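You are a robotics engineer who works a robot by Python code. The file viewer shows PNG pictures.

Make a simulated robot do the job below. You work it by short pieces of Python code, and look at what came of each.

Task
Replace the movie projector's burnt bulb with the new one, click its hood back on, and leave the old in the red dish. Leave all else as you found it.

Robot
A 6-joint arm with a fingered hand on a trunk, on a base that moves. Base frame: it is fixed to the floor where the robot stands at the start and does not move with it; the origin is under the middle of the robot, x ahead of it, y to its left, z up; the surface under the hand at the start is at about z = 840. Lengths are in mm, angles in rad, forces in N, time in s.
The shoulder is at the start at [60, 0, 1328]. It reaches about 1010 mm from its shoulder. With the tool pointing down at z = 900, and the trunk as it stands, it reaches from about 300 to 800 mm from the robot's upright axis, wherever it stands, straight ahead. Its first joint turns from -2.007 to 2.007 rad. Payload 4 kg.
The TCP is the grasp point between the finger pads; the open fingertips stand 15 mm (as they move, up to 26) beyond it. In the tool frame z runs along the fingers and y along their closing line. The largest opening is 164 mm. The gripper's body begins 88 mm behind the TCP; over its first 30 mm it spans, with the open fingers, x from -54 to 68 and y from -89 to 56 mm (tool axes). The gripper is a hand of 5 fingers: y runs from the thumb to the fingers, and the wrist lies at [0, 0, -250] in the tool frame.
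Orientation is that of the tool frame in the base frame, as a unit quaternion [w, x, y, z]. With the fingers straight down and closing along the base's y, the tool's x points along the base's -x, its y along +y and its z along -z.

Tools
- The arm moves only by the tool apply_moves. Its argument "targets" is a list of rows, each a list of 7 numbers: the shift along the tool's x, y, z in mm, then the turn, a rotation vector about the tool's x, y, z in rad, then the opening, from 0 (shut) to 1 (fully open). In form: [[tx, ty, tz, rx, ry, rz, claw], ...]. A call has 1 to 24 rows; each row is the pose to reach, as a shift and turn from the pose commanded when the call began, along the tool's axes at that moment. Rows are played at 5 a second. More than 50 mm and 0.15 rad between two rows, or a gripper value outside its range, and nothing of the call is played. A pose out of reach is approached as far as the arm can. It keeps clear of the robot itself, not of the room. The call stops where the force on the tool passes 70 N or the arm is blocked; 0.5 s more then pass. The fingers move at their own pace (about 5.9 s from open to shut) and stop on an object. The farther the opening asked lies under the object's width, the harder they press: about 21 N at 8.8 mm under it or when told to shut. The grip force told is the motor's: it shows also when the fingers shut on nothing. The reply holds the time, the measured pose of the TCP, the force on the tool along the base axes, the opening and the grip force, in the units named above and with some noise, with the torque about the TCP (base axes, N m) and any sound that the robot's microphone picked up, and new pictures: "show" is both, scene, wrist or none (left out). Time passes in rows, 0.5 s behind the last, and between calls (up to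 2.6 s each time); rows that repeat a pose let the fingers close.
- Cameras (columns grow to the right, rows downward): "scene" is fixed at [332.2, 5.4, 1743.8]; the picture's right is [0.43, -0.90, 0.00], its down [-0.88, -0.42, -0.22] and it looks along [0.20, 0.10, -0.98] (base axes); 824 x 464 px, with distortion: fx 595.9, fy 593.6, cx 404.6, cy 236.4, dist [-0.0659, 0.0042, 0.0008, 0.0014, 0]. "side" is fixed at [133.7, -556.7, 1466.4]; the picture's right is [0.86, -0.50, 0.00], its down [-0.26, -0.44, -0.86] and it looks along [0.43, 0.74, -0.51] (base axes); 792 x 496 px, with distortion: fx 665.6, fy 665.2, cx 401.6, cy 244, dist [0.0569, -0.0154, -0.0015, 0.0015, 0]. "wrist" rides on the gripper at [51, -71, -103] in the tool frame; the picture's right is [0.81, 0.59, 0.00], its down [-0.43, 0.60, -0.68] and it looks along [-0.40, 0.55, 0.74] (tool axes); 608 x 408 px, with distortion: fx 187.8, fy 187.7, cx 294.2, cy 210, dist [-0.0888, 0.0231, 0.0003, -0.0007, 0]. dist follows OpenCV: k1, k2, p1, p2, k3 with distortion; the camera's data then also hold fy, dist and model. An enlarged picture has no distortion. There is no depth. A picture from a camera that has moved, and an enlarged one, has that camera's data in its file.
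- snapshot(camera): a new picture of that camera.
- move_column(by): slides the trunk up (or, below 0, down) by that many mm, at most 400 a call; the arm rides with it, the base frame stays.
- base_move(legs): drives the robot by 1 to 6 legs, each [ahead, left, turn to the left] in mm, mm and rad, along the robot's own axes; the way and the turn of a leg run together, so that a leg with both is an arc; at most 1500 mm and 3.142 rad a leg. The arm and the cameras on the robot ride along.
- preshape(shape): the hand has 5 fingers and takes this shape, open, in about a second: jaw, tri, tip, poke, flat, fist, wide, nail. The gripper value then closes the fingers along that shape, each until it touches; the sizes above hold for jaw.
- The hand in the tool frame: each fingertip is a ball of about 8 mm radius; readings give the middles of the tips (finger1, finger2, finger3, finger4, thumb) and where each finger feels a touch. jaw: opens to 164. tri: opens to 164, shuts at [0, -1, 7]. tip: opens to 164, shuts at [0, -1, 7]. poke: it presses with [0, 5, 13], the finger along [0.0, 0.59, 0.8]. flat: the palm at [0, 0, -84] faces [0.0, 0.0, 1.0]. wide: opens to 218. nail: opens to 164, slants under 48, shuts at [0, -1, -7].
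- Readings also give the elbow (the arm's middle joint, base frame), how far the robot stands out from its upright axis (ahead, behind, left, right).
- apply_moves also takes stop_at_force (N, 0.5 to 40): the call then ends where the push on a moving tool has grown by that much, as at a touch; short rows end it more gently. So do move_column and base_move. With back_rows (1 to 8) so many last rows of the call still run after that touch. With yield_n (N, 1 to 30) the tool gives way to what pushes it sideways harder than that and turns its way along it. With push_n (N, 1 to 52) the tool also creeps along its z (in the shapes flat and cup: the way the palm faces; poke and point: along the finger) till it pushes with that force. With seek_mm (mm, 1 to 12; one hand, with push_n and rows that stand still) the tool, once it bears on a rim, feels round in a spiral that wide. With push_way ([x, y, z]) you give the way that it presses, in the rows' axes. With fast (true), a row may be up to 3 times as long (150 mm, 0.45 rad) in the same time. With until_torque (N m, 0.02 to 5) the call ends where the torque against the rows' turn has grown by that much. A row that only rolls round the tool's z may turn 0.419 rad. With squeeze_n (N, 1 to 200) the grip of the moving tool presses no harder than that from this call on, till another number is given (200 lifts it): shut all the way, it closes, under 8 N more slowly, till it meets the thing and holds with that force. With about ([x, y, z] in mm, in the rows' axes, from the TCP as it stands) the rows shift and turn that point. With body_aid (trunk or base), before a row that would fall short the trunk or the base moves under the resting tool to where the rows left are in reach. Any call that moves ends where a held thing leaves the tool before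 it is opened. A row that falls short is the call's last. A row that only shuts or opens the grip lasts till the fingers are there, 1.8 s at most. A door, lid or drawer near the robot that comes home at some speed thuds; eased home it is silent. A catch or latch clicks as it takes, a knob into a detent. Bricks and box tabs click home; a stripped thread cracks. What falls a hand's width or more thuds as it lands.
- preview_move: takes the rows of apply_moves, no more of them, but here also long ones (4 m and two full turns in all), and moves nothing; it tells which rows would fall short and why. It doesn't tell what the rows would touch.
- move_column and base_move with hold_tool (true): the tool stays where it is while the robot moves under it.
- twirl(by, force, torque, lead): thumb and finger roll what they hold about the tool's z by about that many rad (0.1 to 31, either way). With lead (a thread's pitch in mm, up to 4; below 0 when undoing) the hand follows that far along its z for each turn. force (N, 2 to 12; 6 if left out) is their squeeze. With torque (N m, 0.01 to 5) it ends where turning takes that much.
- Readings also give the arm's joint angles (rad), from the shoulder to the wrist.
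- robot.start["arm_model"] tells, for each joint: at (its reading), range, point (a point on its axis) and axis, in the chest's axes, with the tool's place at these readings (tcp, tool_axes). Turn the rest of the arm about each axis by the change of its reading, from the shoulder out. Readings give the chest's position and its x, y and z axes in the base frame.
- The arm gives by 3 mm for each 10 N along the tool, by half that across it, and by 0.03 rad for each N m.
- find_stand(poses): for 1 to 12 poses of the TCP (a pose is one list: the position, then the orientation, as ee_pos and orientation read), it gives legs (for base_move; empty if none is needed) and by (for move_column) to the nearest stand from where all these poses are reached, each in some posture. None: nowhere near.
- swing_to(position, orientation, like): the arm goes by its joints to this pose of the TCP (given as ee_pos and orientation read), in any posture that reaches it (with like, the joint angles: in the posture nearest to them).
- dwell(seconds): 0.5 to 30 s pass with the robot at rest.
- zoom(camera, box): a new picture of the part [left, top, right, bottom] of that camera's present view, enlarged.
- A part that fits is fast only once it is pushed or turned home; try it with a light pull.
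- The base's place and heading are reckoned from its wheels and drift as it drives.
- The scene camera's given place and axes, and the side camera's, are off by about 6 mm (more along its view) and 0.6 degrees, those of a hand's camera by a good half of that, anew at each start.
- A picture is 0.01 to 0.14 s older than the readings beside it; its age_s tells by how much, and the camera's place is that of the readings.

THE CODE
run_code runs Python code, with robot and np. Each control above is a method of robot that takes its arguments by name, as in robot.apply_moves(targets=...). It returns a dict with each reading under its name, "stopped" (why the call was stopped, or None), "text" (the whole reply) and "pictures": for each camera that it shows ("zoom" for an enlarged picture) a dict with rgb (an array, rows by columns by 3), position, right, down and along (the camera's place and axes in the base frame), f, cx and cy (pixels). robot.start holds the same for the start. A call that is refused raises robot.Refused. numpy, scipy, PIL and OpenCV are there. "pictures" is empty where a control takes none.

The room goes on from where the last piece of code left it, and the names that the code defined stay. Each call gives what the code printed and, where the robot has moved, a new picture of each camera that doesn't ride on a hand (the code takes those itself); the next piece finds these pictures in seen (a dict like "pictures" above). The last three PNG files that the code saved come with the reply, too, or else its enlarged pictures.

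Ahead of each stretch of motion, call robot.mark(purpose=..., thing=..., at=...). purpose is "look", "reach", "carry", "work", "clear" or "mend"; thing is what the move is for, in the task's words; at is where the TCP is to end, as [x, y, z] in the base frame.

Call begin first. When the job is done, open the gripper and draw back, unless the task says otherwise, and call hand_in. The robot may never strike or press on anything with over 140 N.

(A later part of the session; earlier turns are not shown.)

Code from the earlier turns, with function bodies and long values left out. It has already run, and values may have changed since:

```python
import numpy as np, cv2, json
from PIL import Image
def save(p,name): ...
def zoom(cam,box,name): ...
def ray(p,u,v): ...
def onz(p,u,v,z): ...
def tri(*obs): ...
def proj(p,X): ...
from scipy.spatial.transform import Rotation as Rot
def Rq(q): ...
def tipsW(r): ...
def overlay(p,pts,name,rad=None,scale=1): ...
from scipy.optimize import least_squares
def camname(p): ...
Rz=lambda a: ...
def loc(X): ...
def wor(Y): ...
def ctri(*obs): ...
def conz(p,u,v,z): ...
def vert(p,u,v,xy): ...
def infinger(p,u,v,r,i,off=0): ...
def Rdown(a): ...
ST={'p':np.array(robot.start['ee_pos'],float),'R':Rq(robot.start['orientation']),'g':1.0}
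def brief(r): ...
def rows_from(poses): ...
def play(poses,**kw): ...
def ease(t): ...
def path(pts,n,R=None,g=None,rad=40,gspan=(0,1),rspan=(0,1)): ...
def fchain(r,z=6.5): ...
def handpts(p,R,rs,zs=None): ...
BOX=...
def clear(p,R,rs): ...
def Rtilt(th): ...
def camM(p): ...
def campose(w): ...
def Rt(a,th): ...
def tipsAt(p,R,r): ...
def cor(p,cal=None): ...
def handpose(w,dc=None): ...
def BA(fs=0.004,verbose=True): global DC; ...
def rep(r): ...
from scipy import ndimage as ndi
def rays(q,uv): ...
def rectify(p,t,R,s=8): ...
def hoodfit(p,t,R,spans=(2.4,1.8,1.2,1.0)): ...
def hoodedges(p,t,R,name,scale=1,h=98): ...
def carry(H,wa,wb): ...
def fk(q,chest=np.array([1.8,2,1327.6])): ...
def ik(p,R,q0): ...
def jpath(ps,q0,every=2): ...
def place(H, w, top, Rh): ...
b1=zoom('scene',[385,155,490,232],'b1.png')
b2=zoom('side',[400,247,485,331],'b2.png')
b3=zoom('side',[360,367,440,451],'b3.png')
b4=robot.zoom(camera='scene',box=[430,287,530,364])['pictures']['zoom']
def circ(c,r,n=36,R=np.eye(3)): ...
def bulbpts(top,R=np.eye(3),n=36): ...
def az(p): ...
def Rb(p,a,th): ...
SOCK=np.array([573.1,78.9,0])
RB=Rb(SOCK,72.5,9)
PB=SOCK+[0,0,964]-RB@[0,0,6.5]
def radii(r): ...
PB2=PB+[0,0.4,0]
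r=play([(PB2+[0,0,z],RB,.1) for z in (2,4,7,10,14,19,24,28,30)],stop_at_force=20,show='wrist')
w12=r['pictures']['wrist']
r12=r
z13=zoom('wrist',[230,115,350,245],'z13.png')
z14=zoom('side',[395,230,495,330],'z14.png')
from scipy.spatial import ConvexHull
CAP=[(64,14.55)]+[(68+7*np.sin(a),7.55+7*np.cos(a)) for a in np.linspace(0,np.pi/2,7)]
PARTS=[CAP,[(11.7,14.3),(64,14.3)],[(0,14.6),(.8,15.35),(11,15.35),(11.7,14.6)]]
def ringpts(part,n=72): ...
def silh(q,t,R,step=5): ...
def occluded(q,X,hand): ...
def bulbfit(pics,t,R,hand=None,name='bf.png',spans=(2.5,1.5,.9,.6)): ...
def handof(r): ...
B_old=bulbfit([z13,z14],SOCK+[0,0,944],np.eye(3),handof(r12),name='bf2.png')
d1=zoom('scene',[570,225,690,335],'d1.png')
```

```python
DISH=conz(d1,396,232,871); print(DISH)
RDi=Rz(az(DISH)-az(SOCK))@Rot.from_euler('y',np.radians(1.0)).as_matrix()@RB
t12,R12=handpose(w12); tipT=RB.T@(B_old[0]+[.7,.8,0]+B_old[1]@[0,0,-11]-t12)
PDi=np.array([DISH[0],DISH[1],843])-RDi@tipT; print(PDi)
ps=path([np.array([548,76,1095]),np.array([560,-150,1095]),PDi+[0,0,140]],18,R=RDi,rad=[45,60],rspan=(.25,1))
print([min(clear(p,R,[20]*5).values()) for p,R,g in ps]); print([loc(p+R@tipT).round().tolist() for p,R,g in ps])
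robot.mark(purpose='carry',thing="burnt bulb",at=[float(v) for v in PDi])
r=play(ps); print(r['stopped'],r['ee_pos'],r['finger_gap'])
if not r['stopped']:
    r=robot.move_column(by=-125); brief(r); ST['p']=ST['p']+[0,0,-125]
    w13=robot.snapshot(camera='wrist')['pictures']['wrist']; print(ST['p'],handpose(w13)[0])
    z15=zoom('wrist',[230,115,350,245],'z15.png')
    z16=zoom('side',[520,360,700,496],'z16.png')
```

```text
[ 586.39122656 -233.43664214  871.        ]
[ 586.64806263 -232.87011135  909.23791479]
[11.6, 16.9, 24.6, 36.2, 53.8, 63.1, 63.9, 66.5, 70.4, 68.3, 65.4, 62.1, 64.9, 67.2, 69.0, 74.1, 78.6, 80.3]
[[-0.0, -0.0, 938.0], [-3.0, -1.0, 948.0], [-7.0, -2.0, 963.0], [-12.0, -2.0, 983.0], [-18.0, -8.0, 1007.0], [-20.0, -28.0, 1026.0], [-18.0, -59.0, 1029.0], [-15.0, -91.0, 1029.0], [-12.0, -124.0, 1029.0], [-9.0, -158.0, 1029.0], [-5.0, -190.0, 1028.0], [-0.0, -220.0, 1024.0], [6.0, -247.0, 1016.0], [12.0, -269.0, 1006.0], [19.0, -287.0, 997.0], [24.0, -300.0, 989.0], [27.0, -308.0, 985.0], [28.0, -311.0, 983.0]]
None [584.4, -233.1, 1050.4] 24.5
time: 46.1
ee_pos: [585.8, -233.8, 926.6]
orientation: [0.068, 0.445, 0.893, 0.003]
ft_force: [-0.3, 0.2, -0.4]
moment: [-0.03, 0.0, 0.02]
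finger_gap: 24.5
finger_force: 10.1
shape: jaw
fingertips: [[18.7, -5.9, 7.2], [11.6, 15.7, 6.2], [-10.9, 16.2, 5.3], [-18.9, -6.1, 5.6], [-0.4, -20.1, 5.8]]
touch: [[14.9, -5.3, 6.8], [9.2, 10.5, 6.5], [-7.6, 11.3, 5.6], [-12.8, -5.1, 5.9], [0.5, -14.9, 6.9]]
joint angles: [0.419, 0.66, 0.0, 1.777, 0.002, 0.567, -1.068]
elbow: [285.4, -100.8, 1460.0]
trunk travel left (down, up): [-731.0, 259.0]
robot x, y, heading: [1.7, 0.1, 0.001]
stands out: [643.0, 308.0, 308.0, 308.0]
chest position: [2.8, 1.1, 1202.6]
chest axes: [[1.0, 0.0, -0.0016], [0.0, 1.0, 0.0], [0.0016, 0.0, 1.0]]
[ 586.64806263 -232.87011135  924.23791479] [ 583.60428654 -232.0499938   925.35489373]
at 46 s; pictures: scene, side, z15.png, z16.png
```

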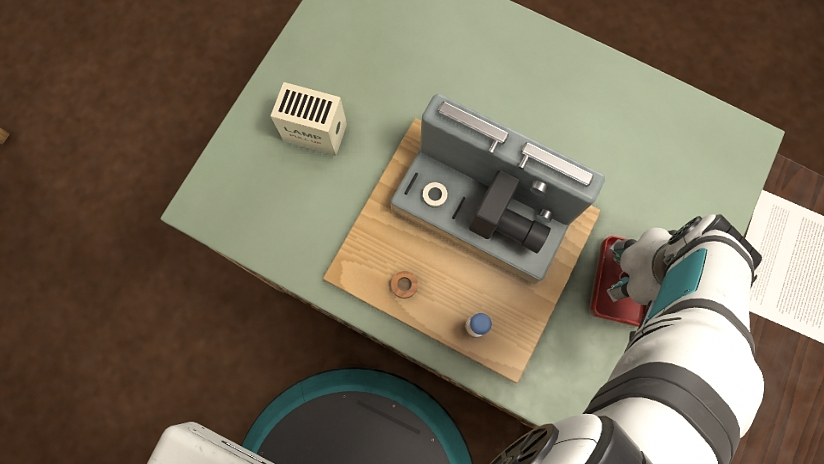

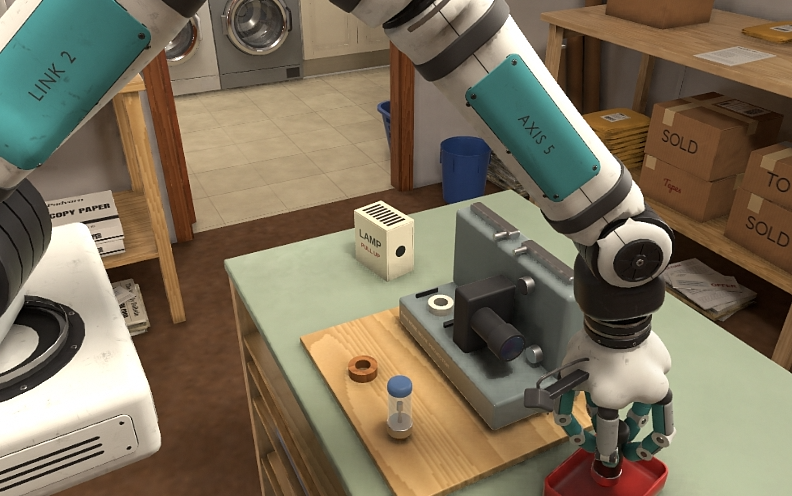

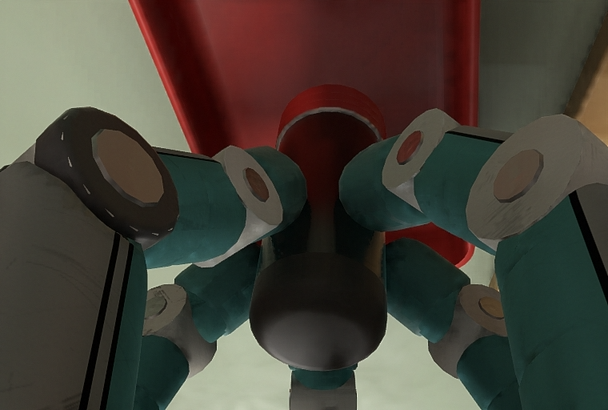

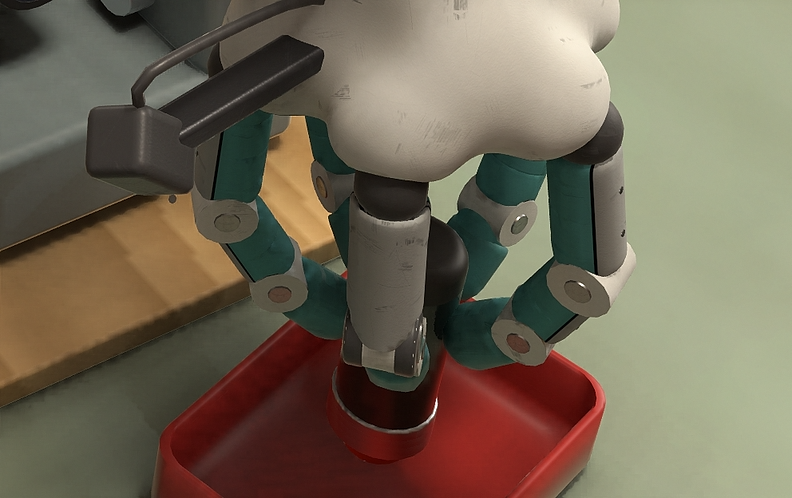

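```python
s1=robot.zoom(camera='scene',box=[385,155,490,232])['pictures']['zoom']; s2=robot.zoom(camera='side',box=[400,247,485,331])['pictures']['zoom']
h1=robot.zoom(camera='scene',box=[255,75,365,160])['pictures']['zoom']; h2=robot.zoom(camera='side',box=[340,195,430,285])['pictures']['zoom']
Bx=bulbfit([z15,z16],*carry(B_old,w12,w13),handpts(*handpose(w13),radii(r)),name='bf2.png')
p0=ST['p'].copy()
r=play([(p0+[0,0,-z],RDi,.1) for z in (4,8,11,13,14.5,16,17,18,19,20,21,22,23)],stop_at_force=2,show='wrist'); rep(r)
def sync(r,R=None):
    t,Rm=handpose(r['pictures']['wrist']); ST['p']=(2*t+np.array(r['ee_pos']))/3
    if R is not None: ST['R']=R
if r['stopped']:
    sync(r,RDi)
    robot.mark(purpose='clear',thing="burnt bulb",at=[float(v) for v in ST['p']+[0,0,60]])
    r=play([(ST['p'],RDi,g/164) for g in (26,36,48)],show='wrist'); rep(r); print(radii(r))
z15=zoom('wrist',[230,115,350,245],'z15.png')
z16=zoom('side',[520,360,700,496],'z16.png')
```

```text
shoulder [ 585.17 -232.33  870.58] axis lean deg [ 0.37 -0.14] tip [ 585.1  -232.3   859.58] wrist off [-0.88  0.23 -0.56] med 0.105
time: 48.0
ee_pos: [585.0, -231.8, 910.7]
orientation: [0.068, 0.445, 0.893, 0.003]
ft_force: [0.4, 0.1, -0.2]
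moment: [0.0, -0.02, 0.03]
finger_gap: 25.8
finger_force: 11.2
shape: jaw
fingertips: [[18.7, -5.9, 7.2], [11.6, 15.7, 6.2], [-10.9, 16.2, 5.3], [-17.4, -5.8, 6.3], [-0.4, -20.1, 5.8]]
touch: [[14.7, -4.9, 7.2], [9.8, 12.6, 6.7], [-7.6, 11.7, 6.9], [-13.0, -4.7, 4.5], [0.3, -14.7, 5.4]]
joint angles: [0.419, 0.691, 0.0, 1.77, 0.002, 0.543, -1.068]
elbow: [292.0, -107.5, 1449.5]
joints allow a turn about the tool's z of: [4.014, -1.92]
trunk travel left (down, up): [-731.0, 259.0]
robot x, y, heading: [1.7, 0.1, 0.001]
stands out: [644.0, 308.0, 308.0, 308.0]
chest position: [2.9, 1.1, 1202.5]
chest axes: [[1.0, 0.0, -0.0016], [0.0, 1.0, 0.0], [0.0016, 0.0, 1.0]]
stopped in row 7: the force on the tool changed by as much as was asked; the commanded pose now lies on the row's line, as far along as the tool got
cmd [ 585.  -231.8  910.7] cam [ 584.9 -232.3  910.5] [0.0021 0.0005 0.0025]
tips local [[10.8, -300.1, 900.8], [31.7, -291.6, 904.1], [46.2, -308.4, 907.6], [33.6, -327.6, 905.9], [11.9, -323.7, 903.5]]
time: 49.9
ee_pos: [585.0, -231.9, 910.8]
orientation: [0.068, 0.445, 0.893, 0.003]
ft_force: [-0.2, 0.3, 0.2]
mean force: [0.05, -0.18, -0.05]
moment: [-0.03, 0.0, -0.01]
finger_gap: 49.9
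finger_force: 0.0
shape: jaw
fingertips: [[30.0, -9.3, 7.2], [18.4, 26.0, 6.3], [-19.4, 26.5, 6.4], [-30.2, -10.1, 6.3], [0.5, -31.5, 5.4]]
joint angles: [0.419, 0.691, 0.0, 1.77, 0.002, 0.543, -1.068]
elbow: [292.0, -107.5, 1449.5]
joints allow a turn about the tool's z of: [4.014, -1.92]
trunk travel left (down, up): [-731.0, 259.0]
robot x, y, heading: [1.7, 0.1, 0.001]
stands out: [654.0, 308.0, 308.0, 308.0]
chest position: [2.9, 1.1, 1202.5]
chest axes: [[1.0, 0.0, -0.0016], [0.0, 1.0, 0.0], [0.0016, 0.0, 1.0]]
cmd [ 584.9 -232.1  910.6] cam [ 584.9 -232.3  910.6] [ 0.0018  0.0041 -0.0007]
tips local [[1.1, -293.6, 899.3], [35.3, -279.8, 903.9], [59.6, -308.4, 908.3], [38.5, -340.2, 907.2], [2.6, -330.3, 903.0]]
[31.4 31.9 32.8 31.8 31.5]
at 50 s; pictures: scene, side, bf2.png, z15.png, z16.png
```

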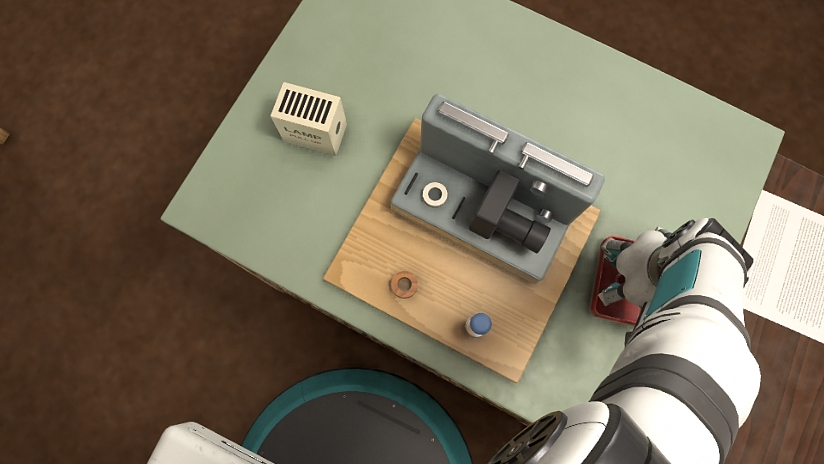

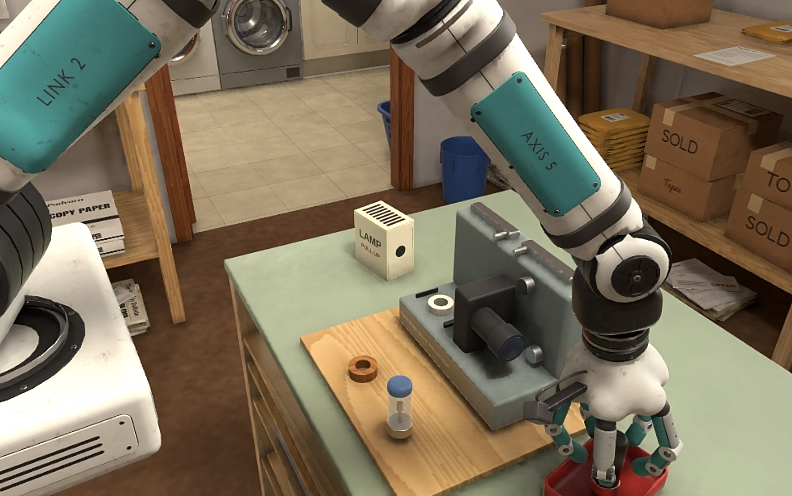

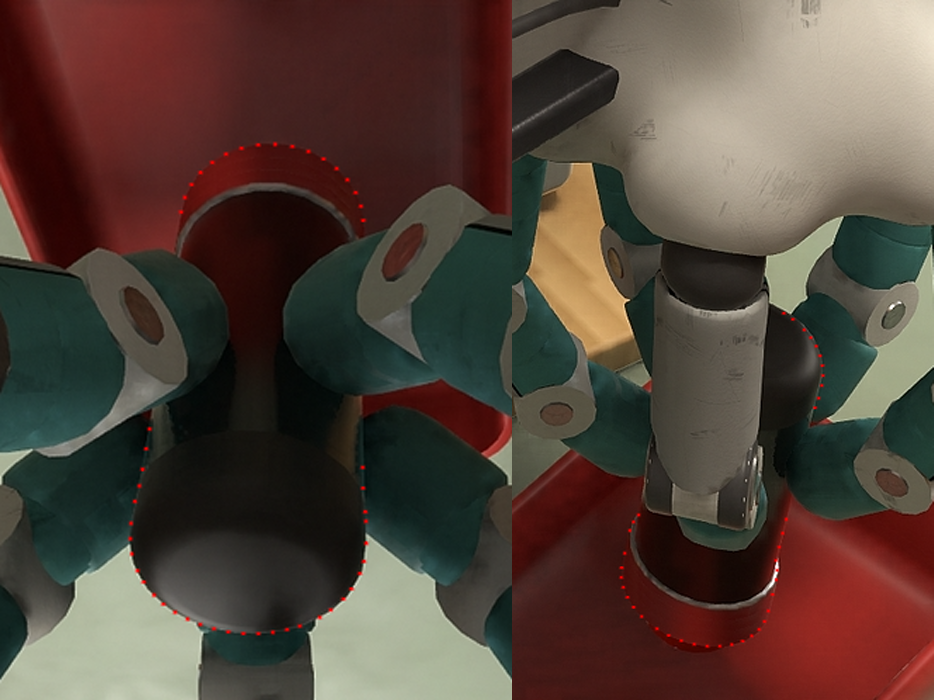

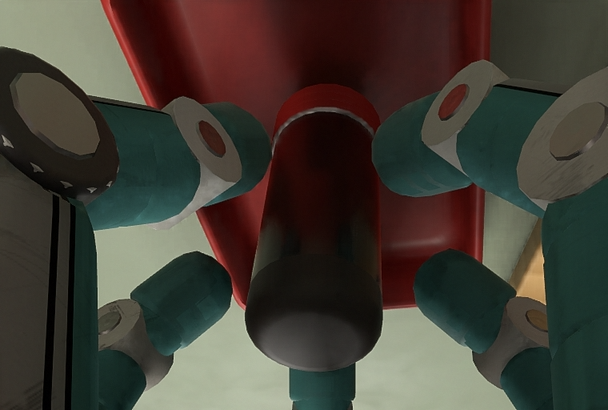

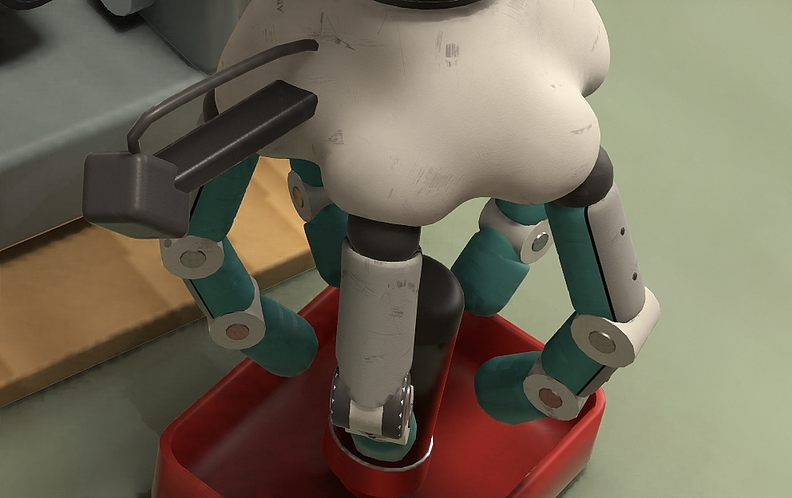

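```python
NB=np.array([427.0,-56.7,0]); RN=Rz(az(NB)-az(SOCK))@RB
PN=NB+[0,0,913]-RN@[0,0,6.5]
BOX['lens']=([-15,-165,925],[40,-99,985])
ps=path([ST['p']+[0,0,85],np.array([470,-170,1000]),PN+[0,0,82],PN+[0,0,48]],16,R=RN,rad=[40,60,25],rspan=(.25,.9))
print([min(clear(p,R,[32]*5).values()) for p,R,g in ps]); jpath(ps+[(PN,RN,.3)],r['joint angles'],4)
pv=robot.preview_move(targets=rows_from(ps+[(PN,RN,.3)]));print(pv['text'])
if 'every row is in reach' in pv['text']:
    robot.mark(purpose='reach',thing="new bulb",at=[float(v) for v in PN])
    r=play(ps,show='wrist'); rep(r); r14=r; w14=r['pictures']['wrist']
    z17=zoom('wrist',[230,95,350,225],'z17.png'); z18=zoom('side',[340,330,460,450],'z18.png')
    Bn=bulbfit([z17,z18,b4],NB+[0,0,863.5],np.eye(3),None,name='bf2.png')
```

```text
[50.1, 50.1, 50.1, 50.0, 49.2, 56.8, 63.0, 60.8, 68.2, 60.3, 59.6, 67.9, 72.0, 68.5, 66.3, 65.5]
0 [ 585. -232.  914.] [ 0.42  0.96  0.    1.68  0.01  0.36 -1.08]
4 [ 575. -227.  987.] [ 0.42  0.78  0.    1.79  0.01  0.44 -1.08]
8 [ 475. -160. 1000.] [ 0.38  0.56  0.    2.2   0.06  0.24 -1.21]
12 [429. -64. 997.] [ 0.18  0.47  0.    2.41  0.01  0.1  -1.09]
16 [426. -57. 919.] [ 0.16  0.72 -0.    2.35 -0.   -0.08 -1.07]
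every row is in reach
fingertips at the last pose, as now bent (base frame): [[399.0, -47.0, 908.0], [429.0, -25.0, 913.0], [459.0, -48.0, 918.0], [445.0, -84.0, 917.0], [409.0, -83.0, 911.0]]
time: 53.9
ee_pos: [426.7, -56.4, 968.3]
orientation: [0.079, 0.324, 0.943, 0.012]
ft_force: [-0.2, 0.0, -0.3]
moment: [0.04, 0.02, 0.0]
finger_gap: 49.9
finger_force: 0.1
shape: jaw
fingertips: [[30.0, -9.3, 7.2], [18.4, 26.0, 6.3], [-19.4, 26.5, 6.4], [-30.2, -10.1, 6.3], [0.5, -31.5, 5.4]]
joint angles: [0.155, 0.155, 0.0, 2.457, -0.003, 0.367, -1.063]
elbow: [154.4, -13.5, 1545.0]
joints allow a turn about the tool's z of: [4.014, -1.92]
trunk travel left (down, up): [-731.0, 259.0]
robot x, y, heading: [1.7, 0.1, 0.001]
stands out: [493.0, 308.0, 308.0, 308.0]
chest position: [1.3, 0.9, 1202.3]
chest axes: [[1.0, 0.0, -0.0008], [0.0, 1.0, -0.0007], [0.0008, 0.0007, 1.0]]
cmd [426.  -56.5 967.4] cam [426.5 -55.1 968.9] [-0.0012 -0.0024  0.0005]
tips local [[-168.5, -131.1, 956.9], [-139.2, -108.9, 962.1], [-108.4, -130.1, 967.3], [-120.5, -166.3, 966.1], [-157.6, -166.2, 961.1]]
shoulder [426.62 -56.98 863.37] axis lean deg [0.44 0.17] tip [426.54 -57.01 852.37] wrist off [0.78 2.03 1.79] med 0.125
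at 54 s; pictures: scene, side, z17.png, z18.png, bf2.png
```

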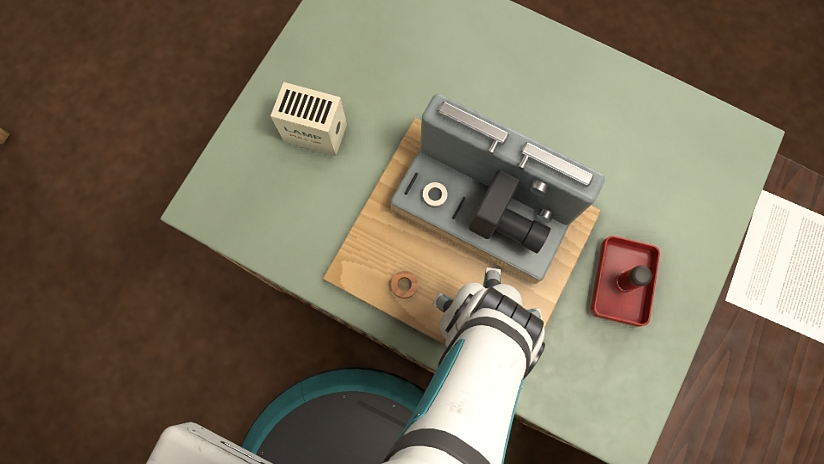

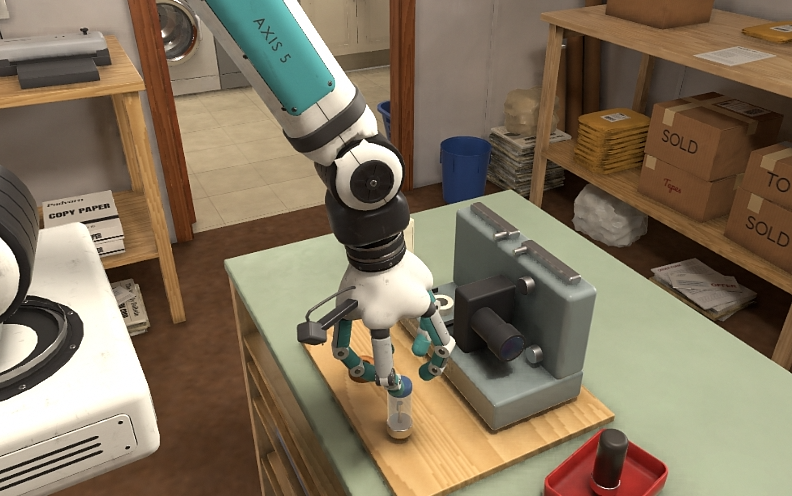

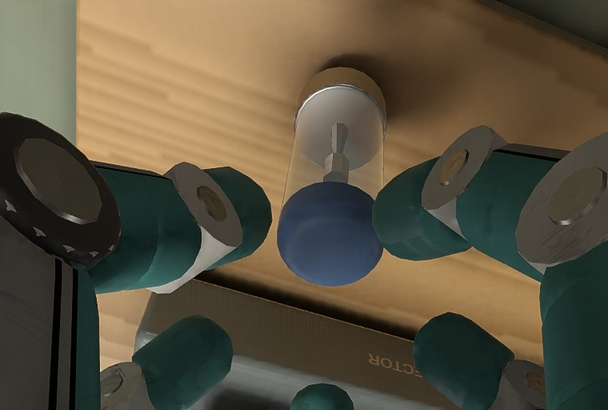

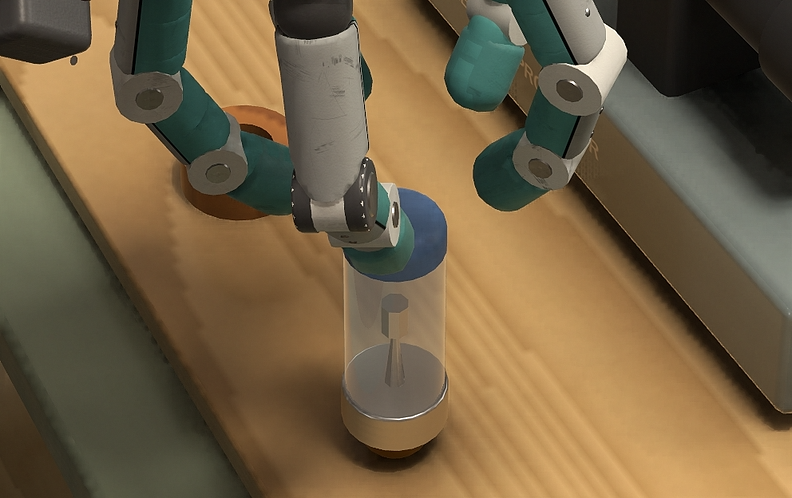

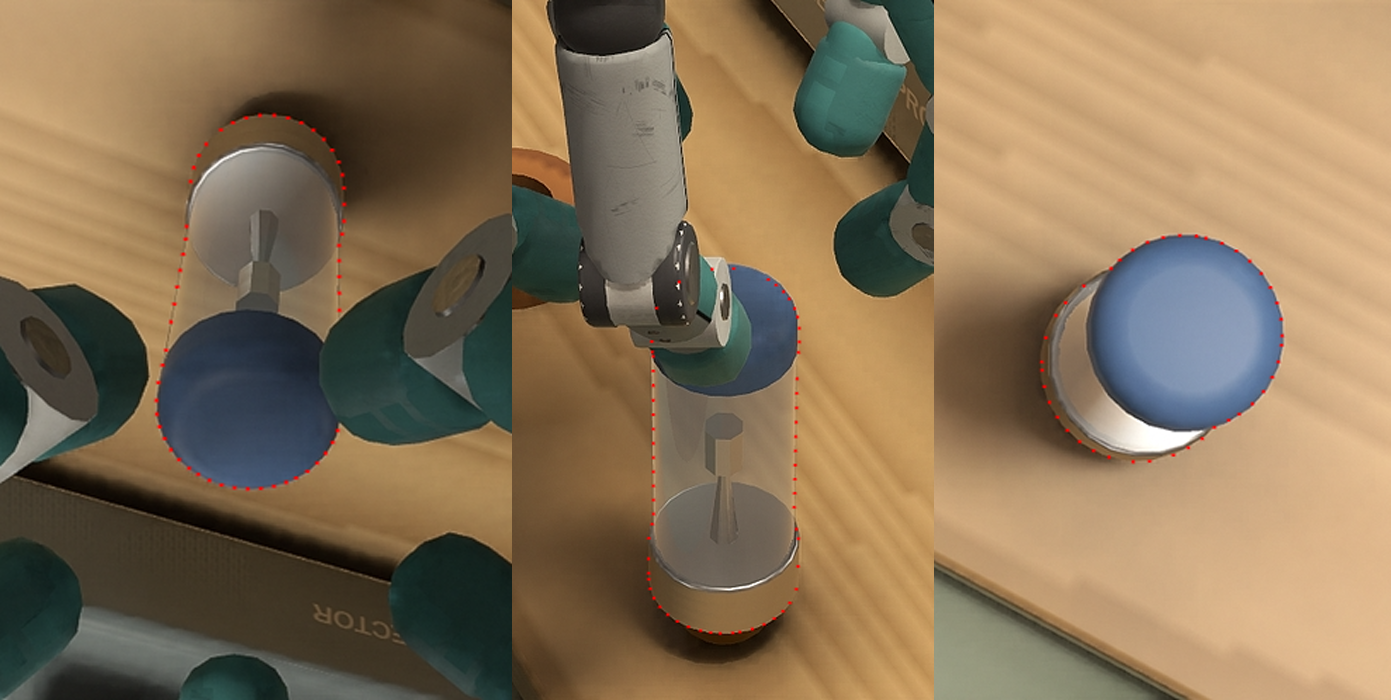

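```python
PN2=PN+[.2,.3,0]
r=play(path([PN2],6,g=42/164,gspan=(0,.2))+[(PN2,RN,g/164) for g in (37,33,29,25,16.4)],show='wrist'); rep(r); print(radii(r)); r15=r; w15=r['pictures']['wrist']
z19=zoom('wrist',[230,115,350,245],'z19.png'); z20=zoom('side',[340,335,460,455],'z20.png')
Bg=bulbfit([z19,z20],*Bn,handof(r),name='bf2.png')
```

```text
time: 57.4
ee_pos: [427.6, -56.2, 919.4]
orientation: [0.079, 0.324, 0.943, 0.012]
ft_force: [-0.2, -0.5, -0.4]
mean force: [0.16, 0.06, 0.08]
moment: [-0.03, 0.01, -0.01]
finger_gap: 34.3
finger_force: 14.0
shape: jaw
fingertips: [[18.8, -5.6, 4.5], [10.8, 14.4, 4.0], [-11.4, 16.2, 4.2], [-19.0, -6.0, 3.9], [0.4, -21.5, 3.9]]
touch: [[13.7, -4.9, 5.6], [7.6, 10.5, 4.2], [-8.9, 11.0, 2.6], [-12.9, -6.2, 3.7], [0.6, -15.0, 5.0]]
joint angles: [0.154, 0.307, 0.0, 2.45, -0.007, 0.223, -1.058]
elbow: [203.3, -20.7, 1526.5]
joints allow a turn about the tool's z of: [4.014, -1.92]
trunk travel left (down, up): [-731.0, 259.0]
robot x, y, heading: [1.7, 0.1, 0.001]
stands out: [487.0, 308.0, 308.0, 308.0]
chest position: [1.6, 0.9, 1202.3]
chest axes: [[1.0, 0.0, -0.001], [0.0, 1.0, -0.0007], [0.001, 0.0007, 1.0]]
cmd [426.2 -56.2 919.4] cam [427.3 -55.  919.9] [ 0.0004 -0.0022  0.0004]
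tips local [[-156.9, -134.3, 912.4], [-139.1, -122.5, 915.6], [-120.2, -133.8, 918.6], [-126.7, -156.3, 918.2], [-151.2, -157.8, 914.3]]
[19.6 18.  19.8 19.9 21.5]
shoulder [426.49 -62.65 871.07] axis lean deg [-2.44  0.17] tip [426.96 -62.68 860.08] wrist off [ 3.17  6.63 -4.92] med 0.086
at 57 s; pictures: scene, side, z19.png, z20.png, bf2.png
```

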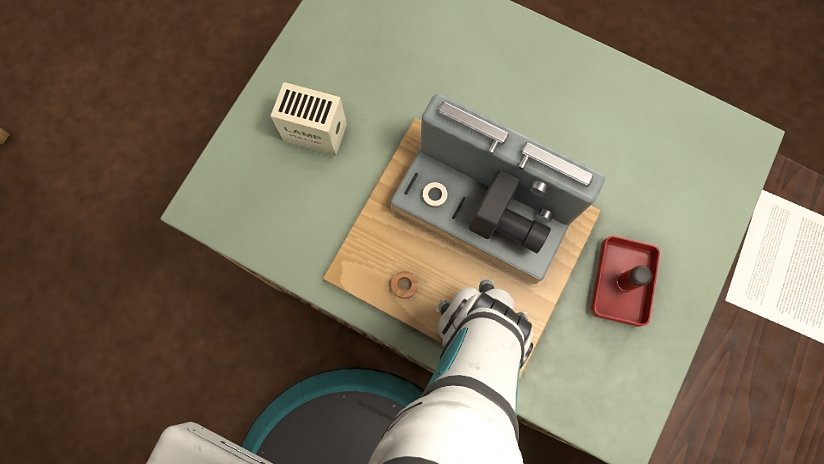

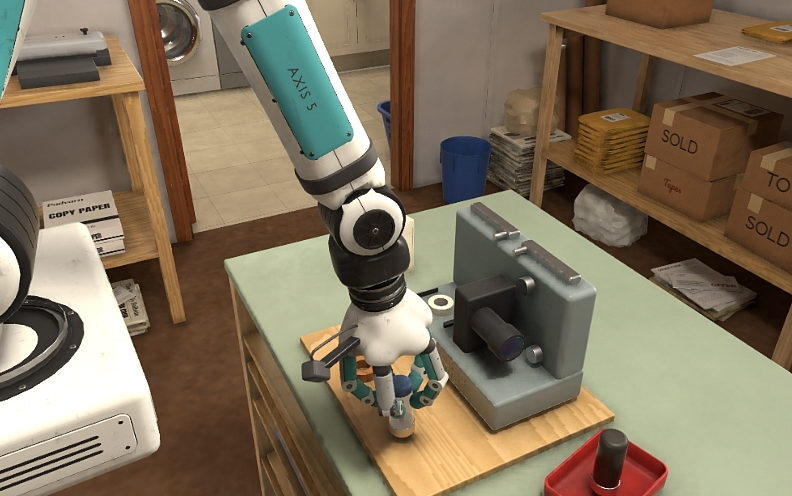

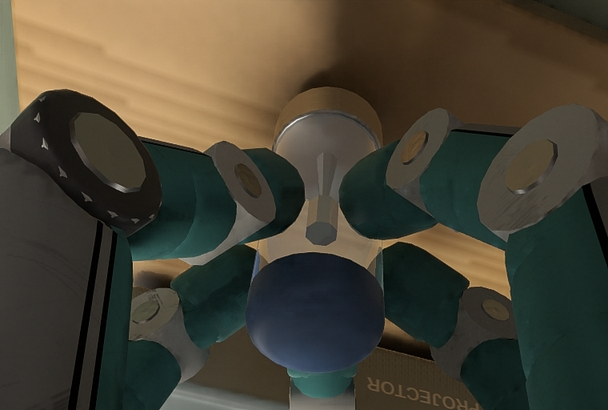

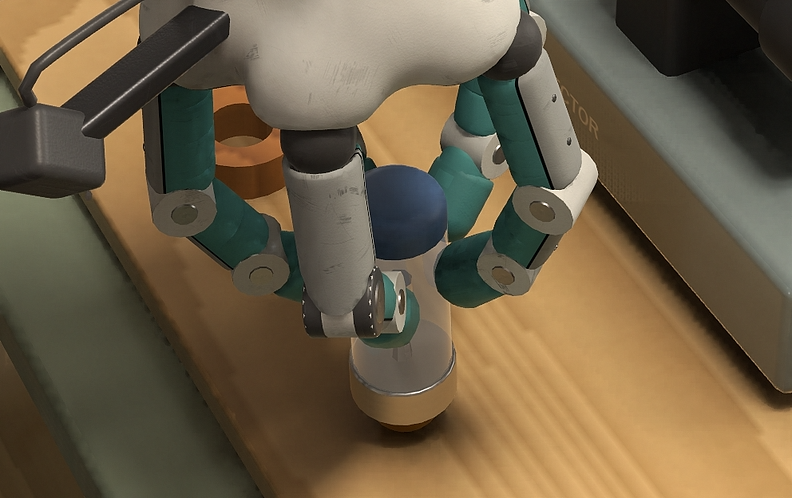

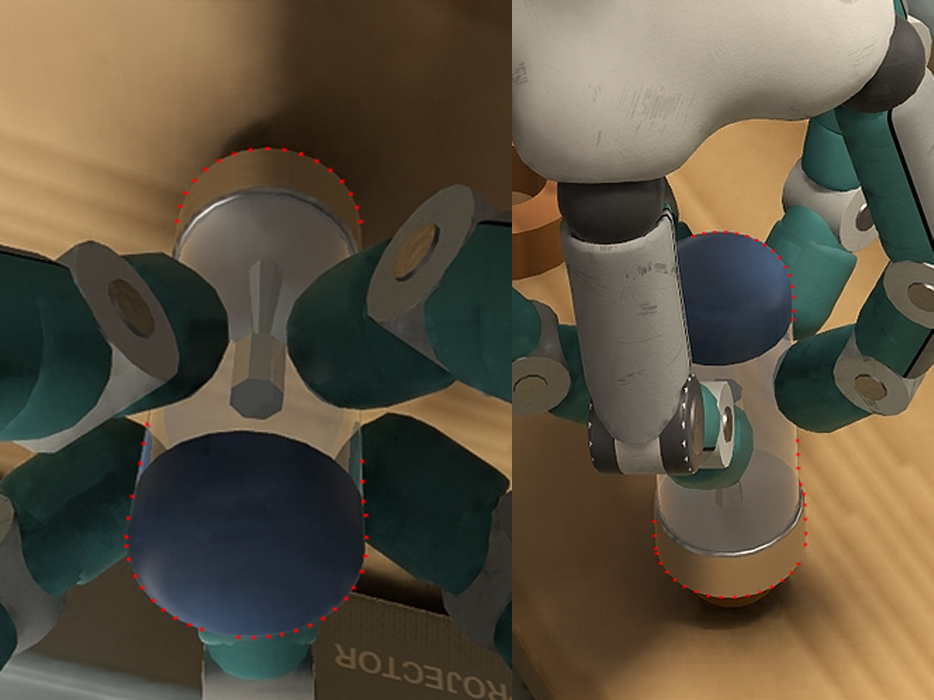

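```python
import inspect
def bulbfit(pics,t,R,hand=None,name='bf.png',spans=(2.5,1.5,.9,.6),wo=.5):
    qs=[cor(p) for p in pics]; off=np.zeros(3)
    for sp in spans:
        D=[]
        for p,q in zip(pics,qs):
            isw=camname(p)=='wrist'; tt=t+off*isw
            S=silh(q,tt,R); S=S[~occluded(q,tt+S[:,:3]@R.T,hand)]
            im=np.asarray(p['rgb']).astype(float)**.6; k=q['f']/((t+R@[0,0,35]-q['position'])@q['along'])
            S=S[(S[:,3]>8)&(S[:,4]>8)&(S[:,3]<im.shape[1]-8)&(S[:,4]<im.shape[0]-8)]
            ss=np.linspace(-sp*k,sp*k,41); uv=S[:,None,3:5]+ss[None,:,None]*S[:,None,5:7]
            G=0
            for c in range(3):
                gx=ndi.map_coordinates(ndi.gaussian_filter(im[...,c],.9,order=(0,1)),[uv[...,1],uv[...,0]],order=1); gy=ndi.map_coordinates(ndi.gaussian_filter(im[...,c],.9,order=(1,0)),[uv[...,1],uv[...,0]],order=1)
                G=G+(gx*S[:,5:6]+gy*S[:,6:7])**2
            G=np.sqrt(G); j=G.argmax(1); ok=(j>0)&(j<40)&(G.max(1)>.35)
            D.append((q,S[ok],uv[np.arange(len(S)),j][ok],k,isw))
        def res(x):
            R2=Rot.from_rotvec([x[3],x[4],0]).as_matrix()@R
            e=np.concatenate([((proj(q,t+x[:3]+x[5:8]*isw+S[:,:3]@R2.T)-o)*S[:,5:7]).sum(1)/k for q,S,o,k,isw in D]); c=sp/5
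            return np.r_[np.sign(e)*c*np.sqrt(np.log1p((e/c)**2)),x[5:8]*wo]
        s=least_squares(res,np.r_[np.zeros(5),off],x_scale=[1,1,1,.02,.02,1,1,1])
        t=t+s.x[:3];R=Rot.from_rotvec([s.x[3],s.x[4],0]).as_matrix()@R;off=s.x[5:8]
    ims=[]
    for p,(q,S,o,k,isw) in zip(pics,D):
        im=np.asarray(p['rgb']).astype(np.uint8).copy(); A=silh(q,t+off*isw,R)
        for u in proj(q,t+off*isw+S[::2,:3]@R.T): cv2.circle(im,(int(u[0]*16),int(u[1]*16)),8,(255,0,0),-1,cv2.LINE_AA,4)
        c=int(A[:,3].mean()); im=im[:,max(0,c-150):c+150]; ims.append(cv2.resize(im,None,fx=700/im.shape[0],fy=700/im.shape[0],interpolation=cv2.INTER_CUBIC)[:700])
    Image.fromarray(np.hstack(ims)).save(name)
    print('shoulder',t.round(2),'axis lean deg',np.degrees(R[:2,2]).round(2),'tip',(t+R@[0,0,-11]).round(2),'wrist off',off.round(2),'med',np.median(np.abs(s.fun)).round(3))
    global OFF; OFF=off
    return t,R
Bg=bulbfit([z19,z20],np.array([429,-57,865.]),Bg[1],handof(r15),name='bf2.png')
HOLE=np.array([572.6,78.6,914.6])
PI,RI=place((Bg[0]+OFF,Bg[1]),w15,HOLE,Rz(az(SOCK)-az(NB))); print(PI,RI[:,2],clear(PI,RI,[20]*5),clear(PI,RI,[26]*5))
ps=path([PN2+[0,0,85],np.array([505,65,1025]),PI+[0,0,55],PI+[0,0,30]],16,R=RI,rad=[50,40,20],rspan=(.15,.85))
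print([min(clear(p,R,[21]*5).values()) for p,R,g in ps]); print([loc(p+R@tipT).round().tolist() for p,R,g in ps])
robot.mark(purpose='carry',thing="new bulb",at=[float(v) for v in PI])
r=play(ps,show='wrist'); rep(r); r16=r; w16=r['pictures']['wrist']
z21=zoom('wrist',[230,115,350,245],'z21.png'); z22=zoom('side',[395,230,495,330],'z22.png')
Bh=bulbfit([z21,z22],*carry((Bg[0]+OFF/2,Bg[1]),w15,w16),handof(r16),name='bf2.png')
```

```text
shoulder [429.47 -57.53 864.7 ] axis lean deg [-1.85  0.45] tip [429.83 -57.62 853.71] wrist off [0.32 1.39 0.97] med 0.097
[571.72252017  79.07202164 968.89542527] [ 0.12192274  0.02104461 -0.99231647] {'wall': 5.9, 'arm': 18.5, 'spindle': 9.1, 'gate': 15.4, 'lens': 44.0} {'wall': 2.2, 'arm': 15.2, 'spindle': 5.6, 'gate': 11.2, 'lens': 40.3}
[67.2, 67.2, 67.5, 70.7, 72.9, 67.2, 59.6, 52.0, 44.4, 40.2, 43.7, 37.7, 22.1, 13.1, 8.5, 7.1]
[[-139.0, -143.0, 856.0], [-139.0, -143.0, 866.0], [-139.0, -143.0, 881.0], [-139.0, -142.0, 900.0], [-136.0, -136.0, 921.0], [-127.0, -120.0, 938.0], [-114.0, -98.0, 946.0], [-100.0, -75.0, 949.0], [-87.0, -51.0, 953.0], [-71.0, -30.0, 956.0], [-51.0, -15.0, 958.0], [-30.0, -8.0, 958.0], [-12.0, -3.0, 956.0], [-3.0, -1.0, 945.0], [-2.0, -1.0, 936.0], [-2.0, -1.0, 933.0]]
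time: 60.9
ee_pos: [573.4, 79.0, 1000.6]
orientation: [0.059, 0.175, 0.982, 0.022]
ft_force: [-1.2, 0.5, 0.0]
moment: [0.01, -0.01, -0.02]
finger_gap: 34.2
finger_force: 14.1
shape: jaw
fingertips: [[18.6, -5.5, 4.9], [10.8, 14.4, 4.0], [-11.5, 14.8, 3.4], [-19.0, -6.0, 3.9], [0.4, -21.5, 3.9]]
touch: [[13.9, -6.2, 4.7], [7.9, 11.1, 3.2], [-10.0, 11.3, 3.7], [-14.3, -6.3, 4.1], [-0.2, -15.8, 5.1]]
joint angles: [-0.148, 0.408, 0.0, 1.96, 0.007, 0.644, -1.073]
elbow: [235.1, 25.5, 1510.2]
joints allow a turn about the tool's z of: [4.014, -1.92]
trunk travel left (down, up): [-731.0, 259.0]
robot x, y, heading: [1.7, 0.1, 0.001]
stands out: [628.0, 308.0, 308.0, 308.0]
chest position: [2.2, 0.8, 1202.1]
chest axes: [[1.0, 0.0, -0.0015], [0.0, 1.0, -0.0011], [0.0015, 0.0011, 1.0]]
cmd [571.7  79.1 998.9] cam [572.6  78.6 998.9] [ 0.0012 -0.0021 -0.0005]
tips local [[-18.9, 0.3, 991.6], [-5.7, 16.8, 994.6], [15.4, 10.4, 997.7], [16.4, -11.6, 996.7], [-6.6, -20.5, 993.6]]
shoulder [573.35  77.82 944.82] axis lean deg [-0.58 -0.44] tip [573.46  77.9  933.82] wrist off [0.08 0.15 0.19] med 0.071
at 61 s; pictures: scene, side, z21.png, z22.png, bf2.png
```

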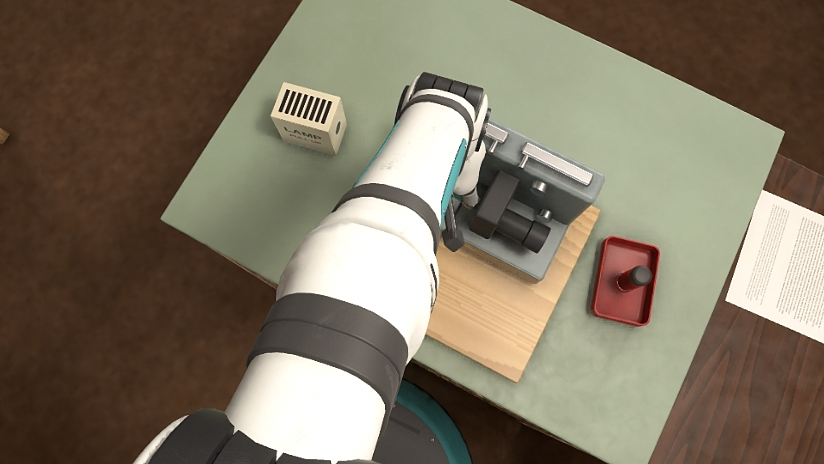

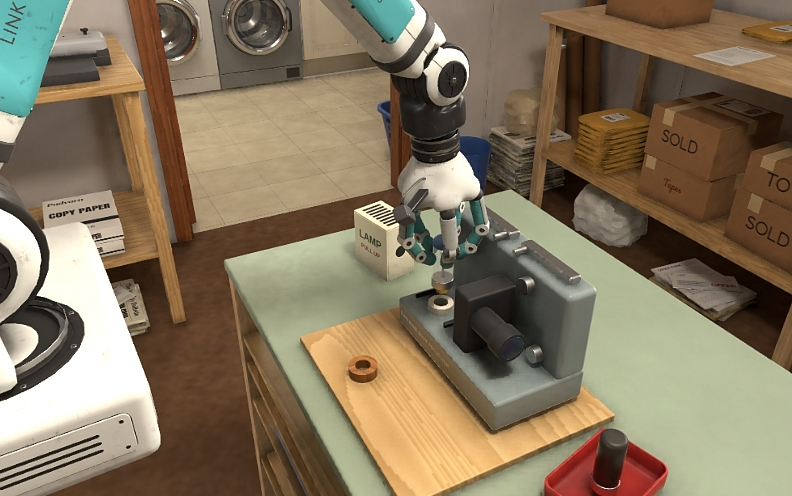

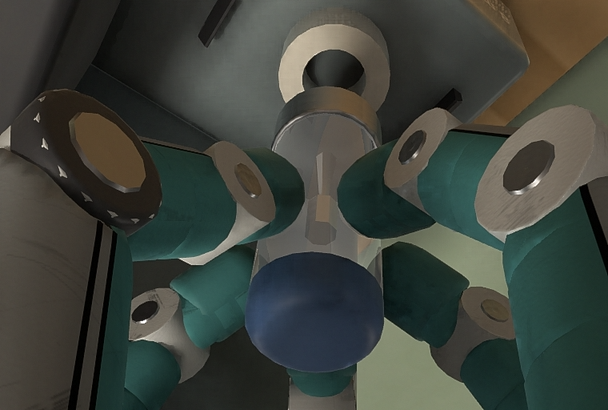

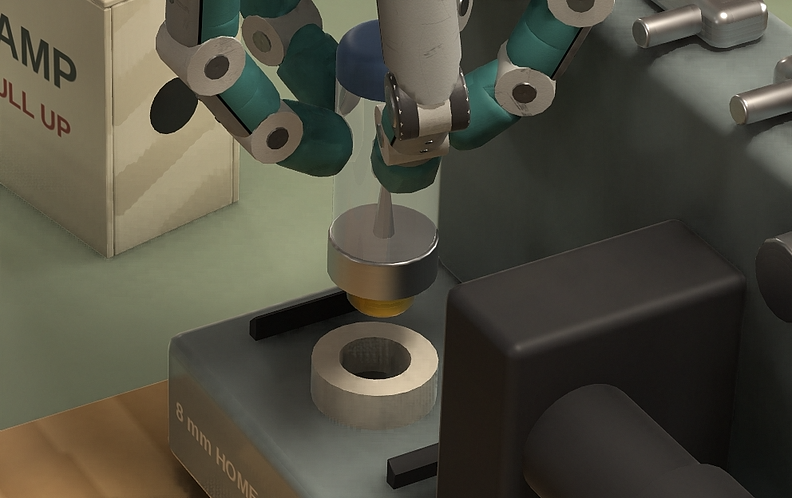

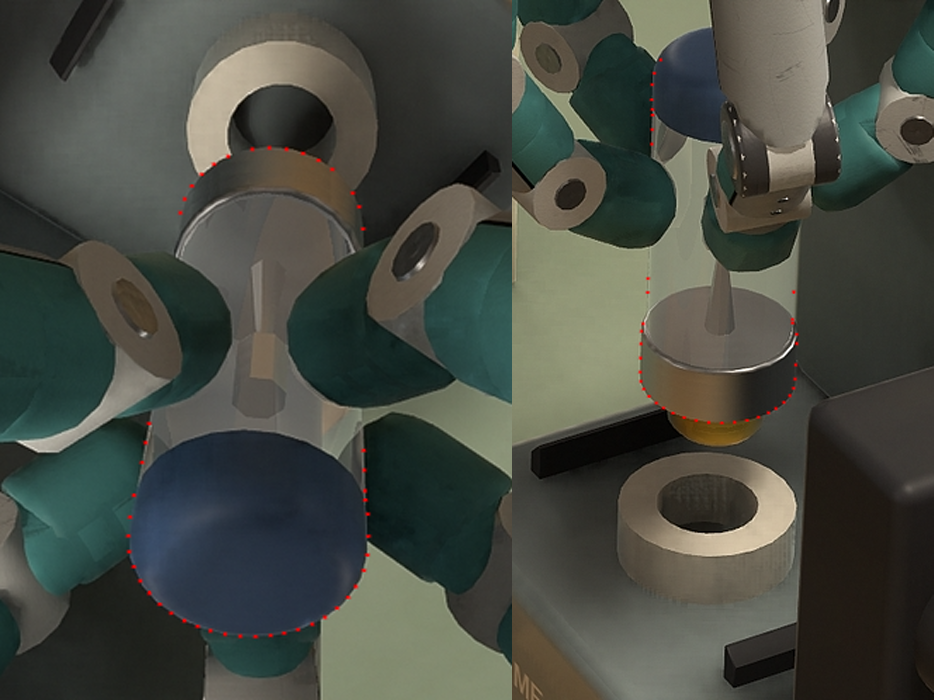

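```python
def ringfit(p,c,mask=None):
    q=cor(p); g=ndi.gaussian_filter(np.asarray(p['rgb']).astype(float).mean(2),.7); c=np.array(c,float); rr=np.array([10.1,18.0])
    a=np.linspace(0,2*np.pi,120,endpoint=False); e=np.c_[np.cos(a),np.sin(a),0*a]
    for sp in (2.2,1.2,.8):
        pts=[]
        for j,sg in enumerate((1,-1)):
            ss=np.linspace(-sp,sp,41); X=c+e[:,None]*(rr[j]+ss)[None,:,None]; uv=proj(q,X.reshape(-1,3))
            I=ndi.map_coordinates(g,[uv[:,1],uv[:,0]],order=3).reshape(120,41); G=sg*np.gradient(I,axis=1); k=G.argmax(1)
            ok=(k>1)&(k<39)&(sg*(I[:,-1]-I[:,0])>20)
            if mask is not None: ok&=mask(proj(q,c+e*rr[j]))
            pts.append(X[np.arange(120),k][ok])
        s=least_squares(lambda x:np.concatenate([np.linalg.norm(pts[j][:,:2]-x[:2],axis=1)-x[2+j] for j in (0,1)]),np.r_[c[:2],rr],loss='cauchy',f_scale=.2)
        c[:2]=s.x[:2]; rr=s.x[2:]
    print(c.round(2),rr.round(2),[len(x) for x in pts]); return proj(q,c)
u1=ringfit(s1,HOLE);u2=ringfit(s2,HOLE);u3=ringfit(z21,HOLE,lambda uv:uv[:,1]<84);u4=ringfit(z22,HOLE)
print(ctri((s1,*u1),(s2,*u2)),ctri((z21,*u3),(z22,*u4)),ctri((s1,*u1),(z21,*u3),(z22,*u4)))
Bw=bulbfit([z21],*Bh,handof(r16),name='bf0.png',spans=(.9,.6))
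B2=bulbfit([z21,z22],*Bh,handof(r16),name='bf0.png',spans=(.9,.6),wo=20)
import os; os.remove('bf0.png')
```

```text
[572.72  78.82 914.6 ] [10.3  17.98] [120, 120]
[572.7   78.61 914.6 ] [10.27 17.94] [120, 120]
[572.62  78.4  914.6 ] [10.17 17.81] [64, 54]
[572.73  78.65 914.6 ] [10.26 17.94] [120, 114]
(array([572.9,  78.8, 914.3]), [0.0, 0.0]) (array([572.5,  78.4, 914.8]), [0.0, 0.0]) (array([572.8,  78.7, 914.4]), [0.2, 0.2, 0.1])
shoulder [573.35  78.16 944.89] axis lean deg [-0.32 -0.55] tip [573.41  78.26 933.89] wrist off [-0. -0. -0.] med 0.057
shoulder [573.44  77.94 944.8 ] axis lean deg [-0.38 -0.28] tip [573.51  78.   933.8 ] wrist off [0. 0. 0.] med 0.082
at 61 s; pictures: none, as the robot has not moved
```

```python
D=Rot.from_rotvec(np.radians([-0.35,0.4,0])).as_matrix(); print((D@B2[1])[:,2])
t16=handpose(w16)[0]; tip=np.array([573.45,78.05,933.8])
RI2=D@RI; PI2=ST['p']+(np.array([572.7,78.6,903.6])+D@(t16-tip)-t16); print(PI2)
robot.mark(purpose='work',thing="new bulb",at=[float(v) for v in PI2])
r=play([(PI2+[0,0,z],RI2,.1) for z in (26,21,17,14,12,10,8,6,4,2,.5,-1,-2,-3,-4,-5)],stop_at_force=8,show='wrist'); rep(r); r17=r; w17=r['pictures']['wrist']
z23=zoom('wrist',[230,115,350,245],'z23.png'); z24=zoom('side',[400,247,485,331],'z24.png')
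Bi=bulbfit([z23,z24],*carry(B2,w16,w17),handof(r17),name='bf2.png')
```

```text
[0.00027811 0.00117744 0.99999927]
[571.42680245  80.01951863 968.69518046]
time: 64.5
ee_pos: [572.7, 79.6, 969.5]
orientation: [0.055, 0.176, 0.983, 0.018]
ft_force: [-1.0, -1.5, 0.9]
moment: [-0.04, 0.02, -0.01]
finger_gap: 34.0
finger_force: 13.6
shape: jaw
fingertips: [[19.1, -7.5, 4.2], [10.8, 14.4, 4.0], [-11.5, 14.8, 3.4], [-19.2, -7.1, 4.3], [0.4, -21.5, 3.9]]
touch: [[14.0, -5.5, 5.2], [8.2, 9.5, 4.1], [-8.8, 12.0, 3.5], [-14.1, -5.8, 4.3], [0.7, -16.0, 5.6]]
joint angles: [-0.154, 0.471, 0.0, 1.96, -0.002, 0.593, -1.061]
elbow: [251.1, 31.0, 1499.7]
joints allow a turn about the tool's z of: [4.014, -1.92]
trunk travel left (down, up): [-731.0, 259.0]
robot x, y, heading: [1.7, 0.1, 0.001]
stands out: [628.0, 308.0, 308.0, 308.0]
chest position: [1.9, 0.7, 1202.1]
chest axes: [[1.0, -0.0001, -0.0012], [0.0001, 1.0, -0.001], [0.0012, 0.001, 1.0]]
heard: snap
stopped in row 15: the force on the tool changed by as much as was asked; the commanded pose now lies on the row's line, as far along as the tool got
cmd [572.7  79.6 969.5] cam [572.6  80.5 970.8] [-0.0002 -0.0015  0.0013]
tips local [[-20.2, 0.4, 964.2], [-5.8, 18.7, 966.5], [15.3, 12.3, 969.4], [16.2, -10.9, 968.1], [-6.7, -18.6, 965.7]]
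shoulder [571.98  77.68 914.8 ] axis lean deg [0.35 0.63] tip [571.91  77.55 903.8 ] wrist off [0.85 1.27 1.87] med 0.088
at 64 s; pictures: scene, side, z23.png, z24.png, bf2.png
```

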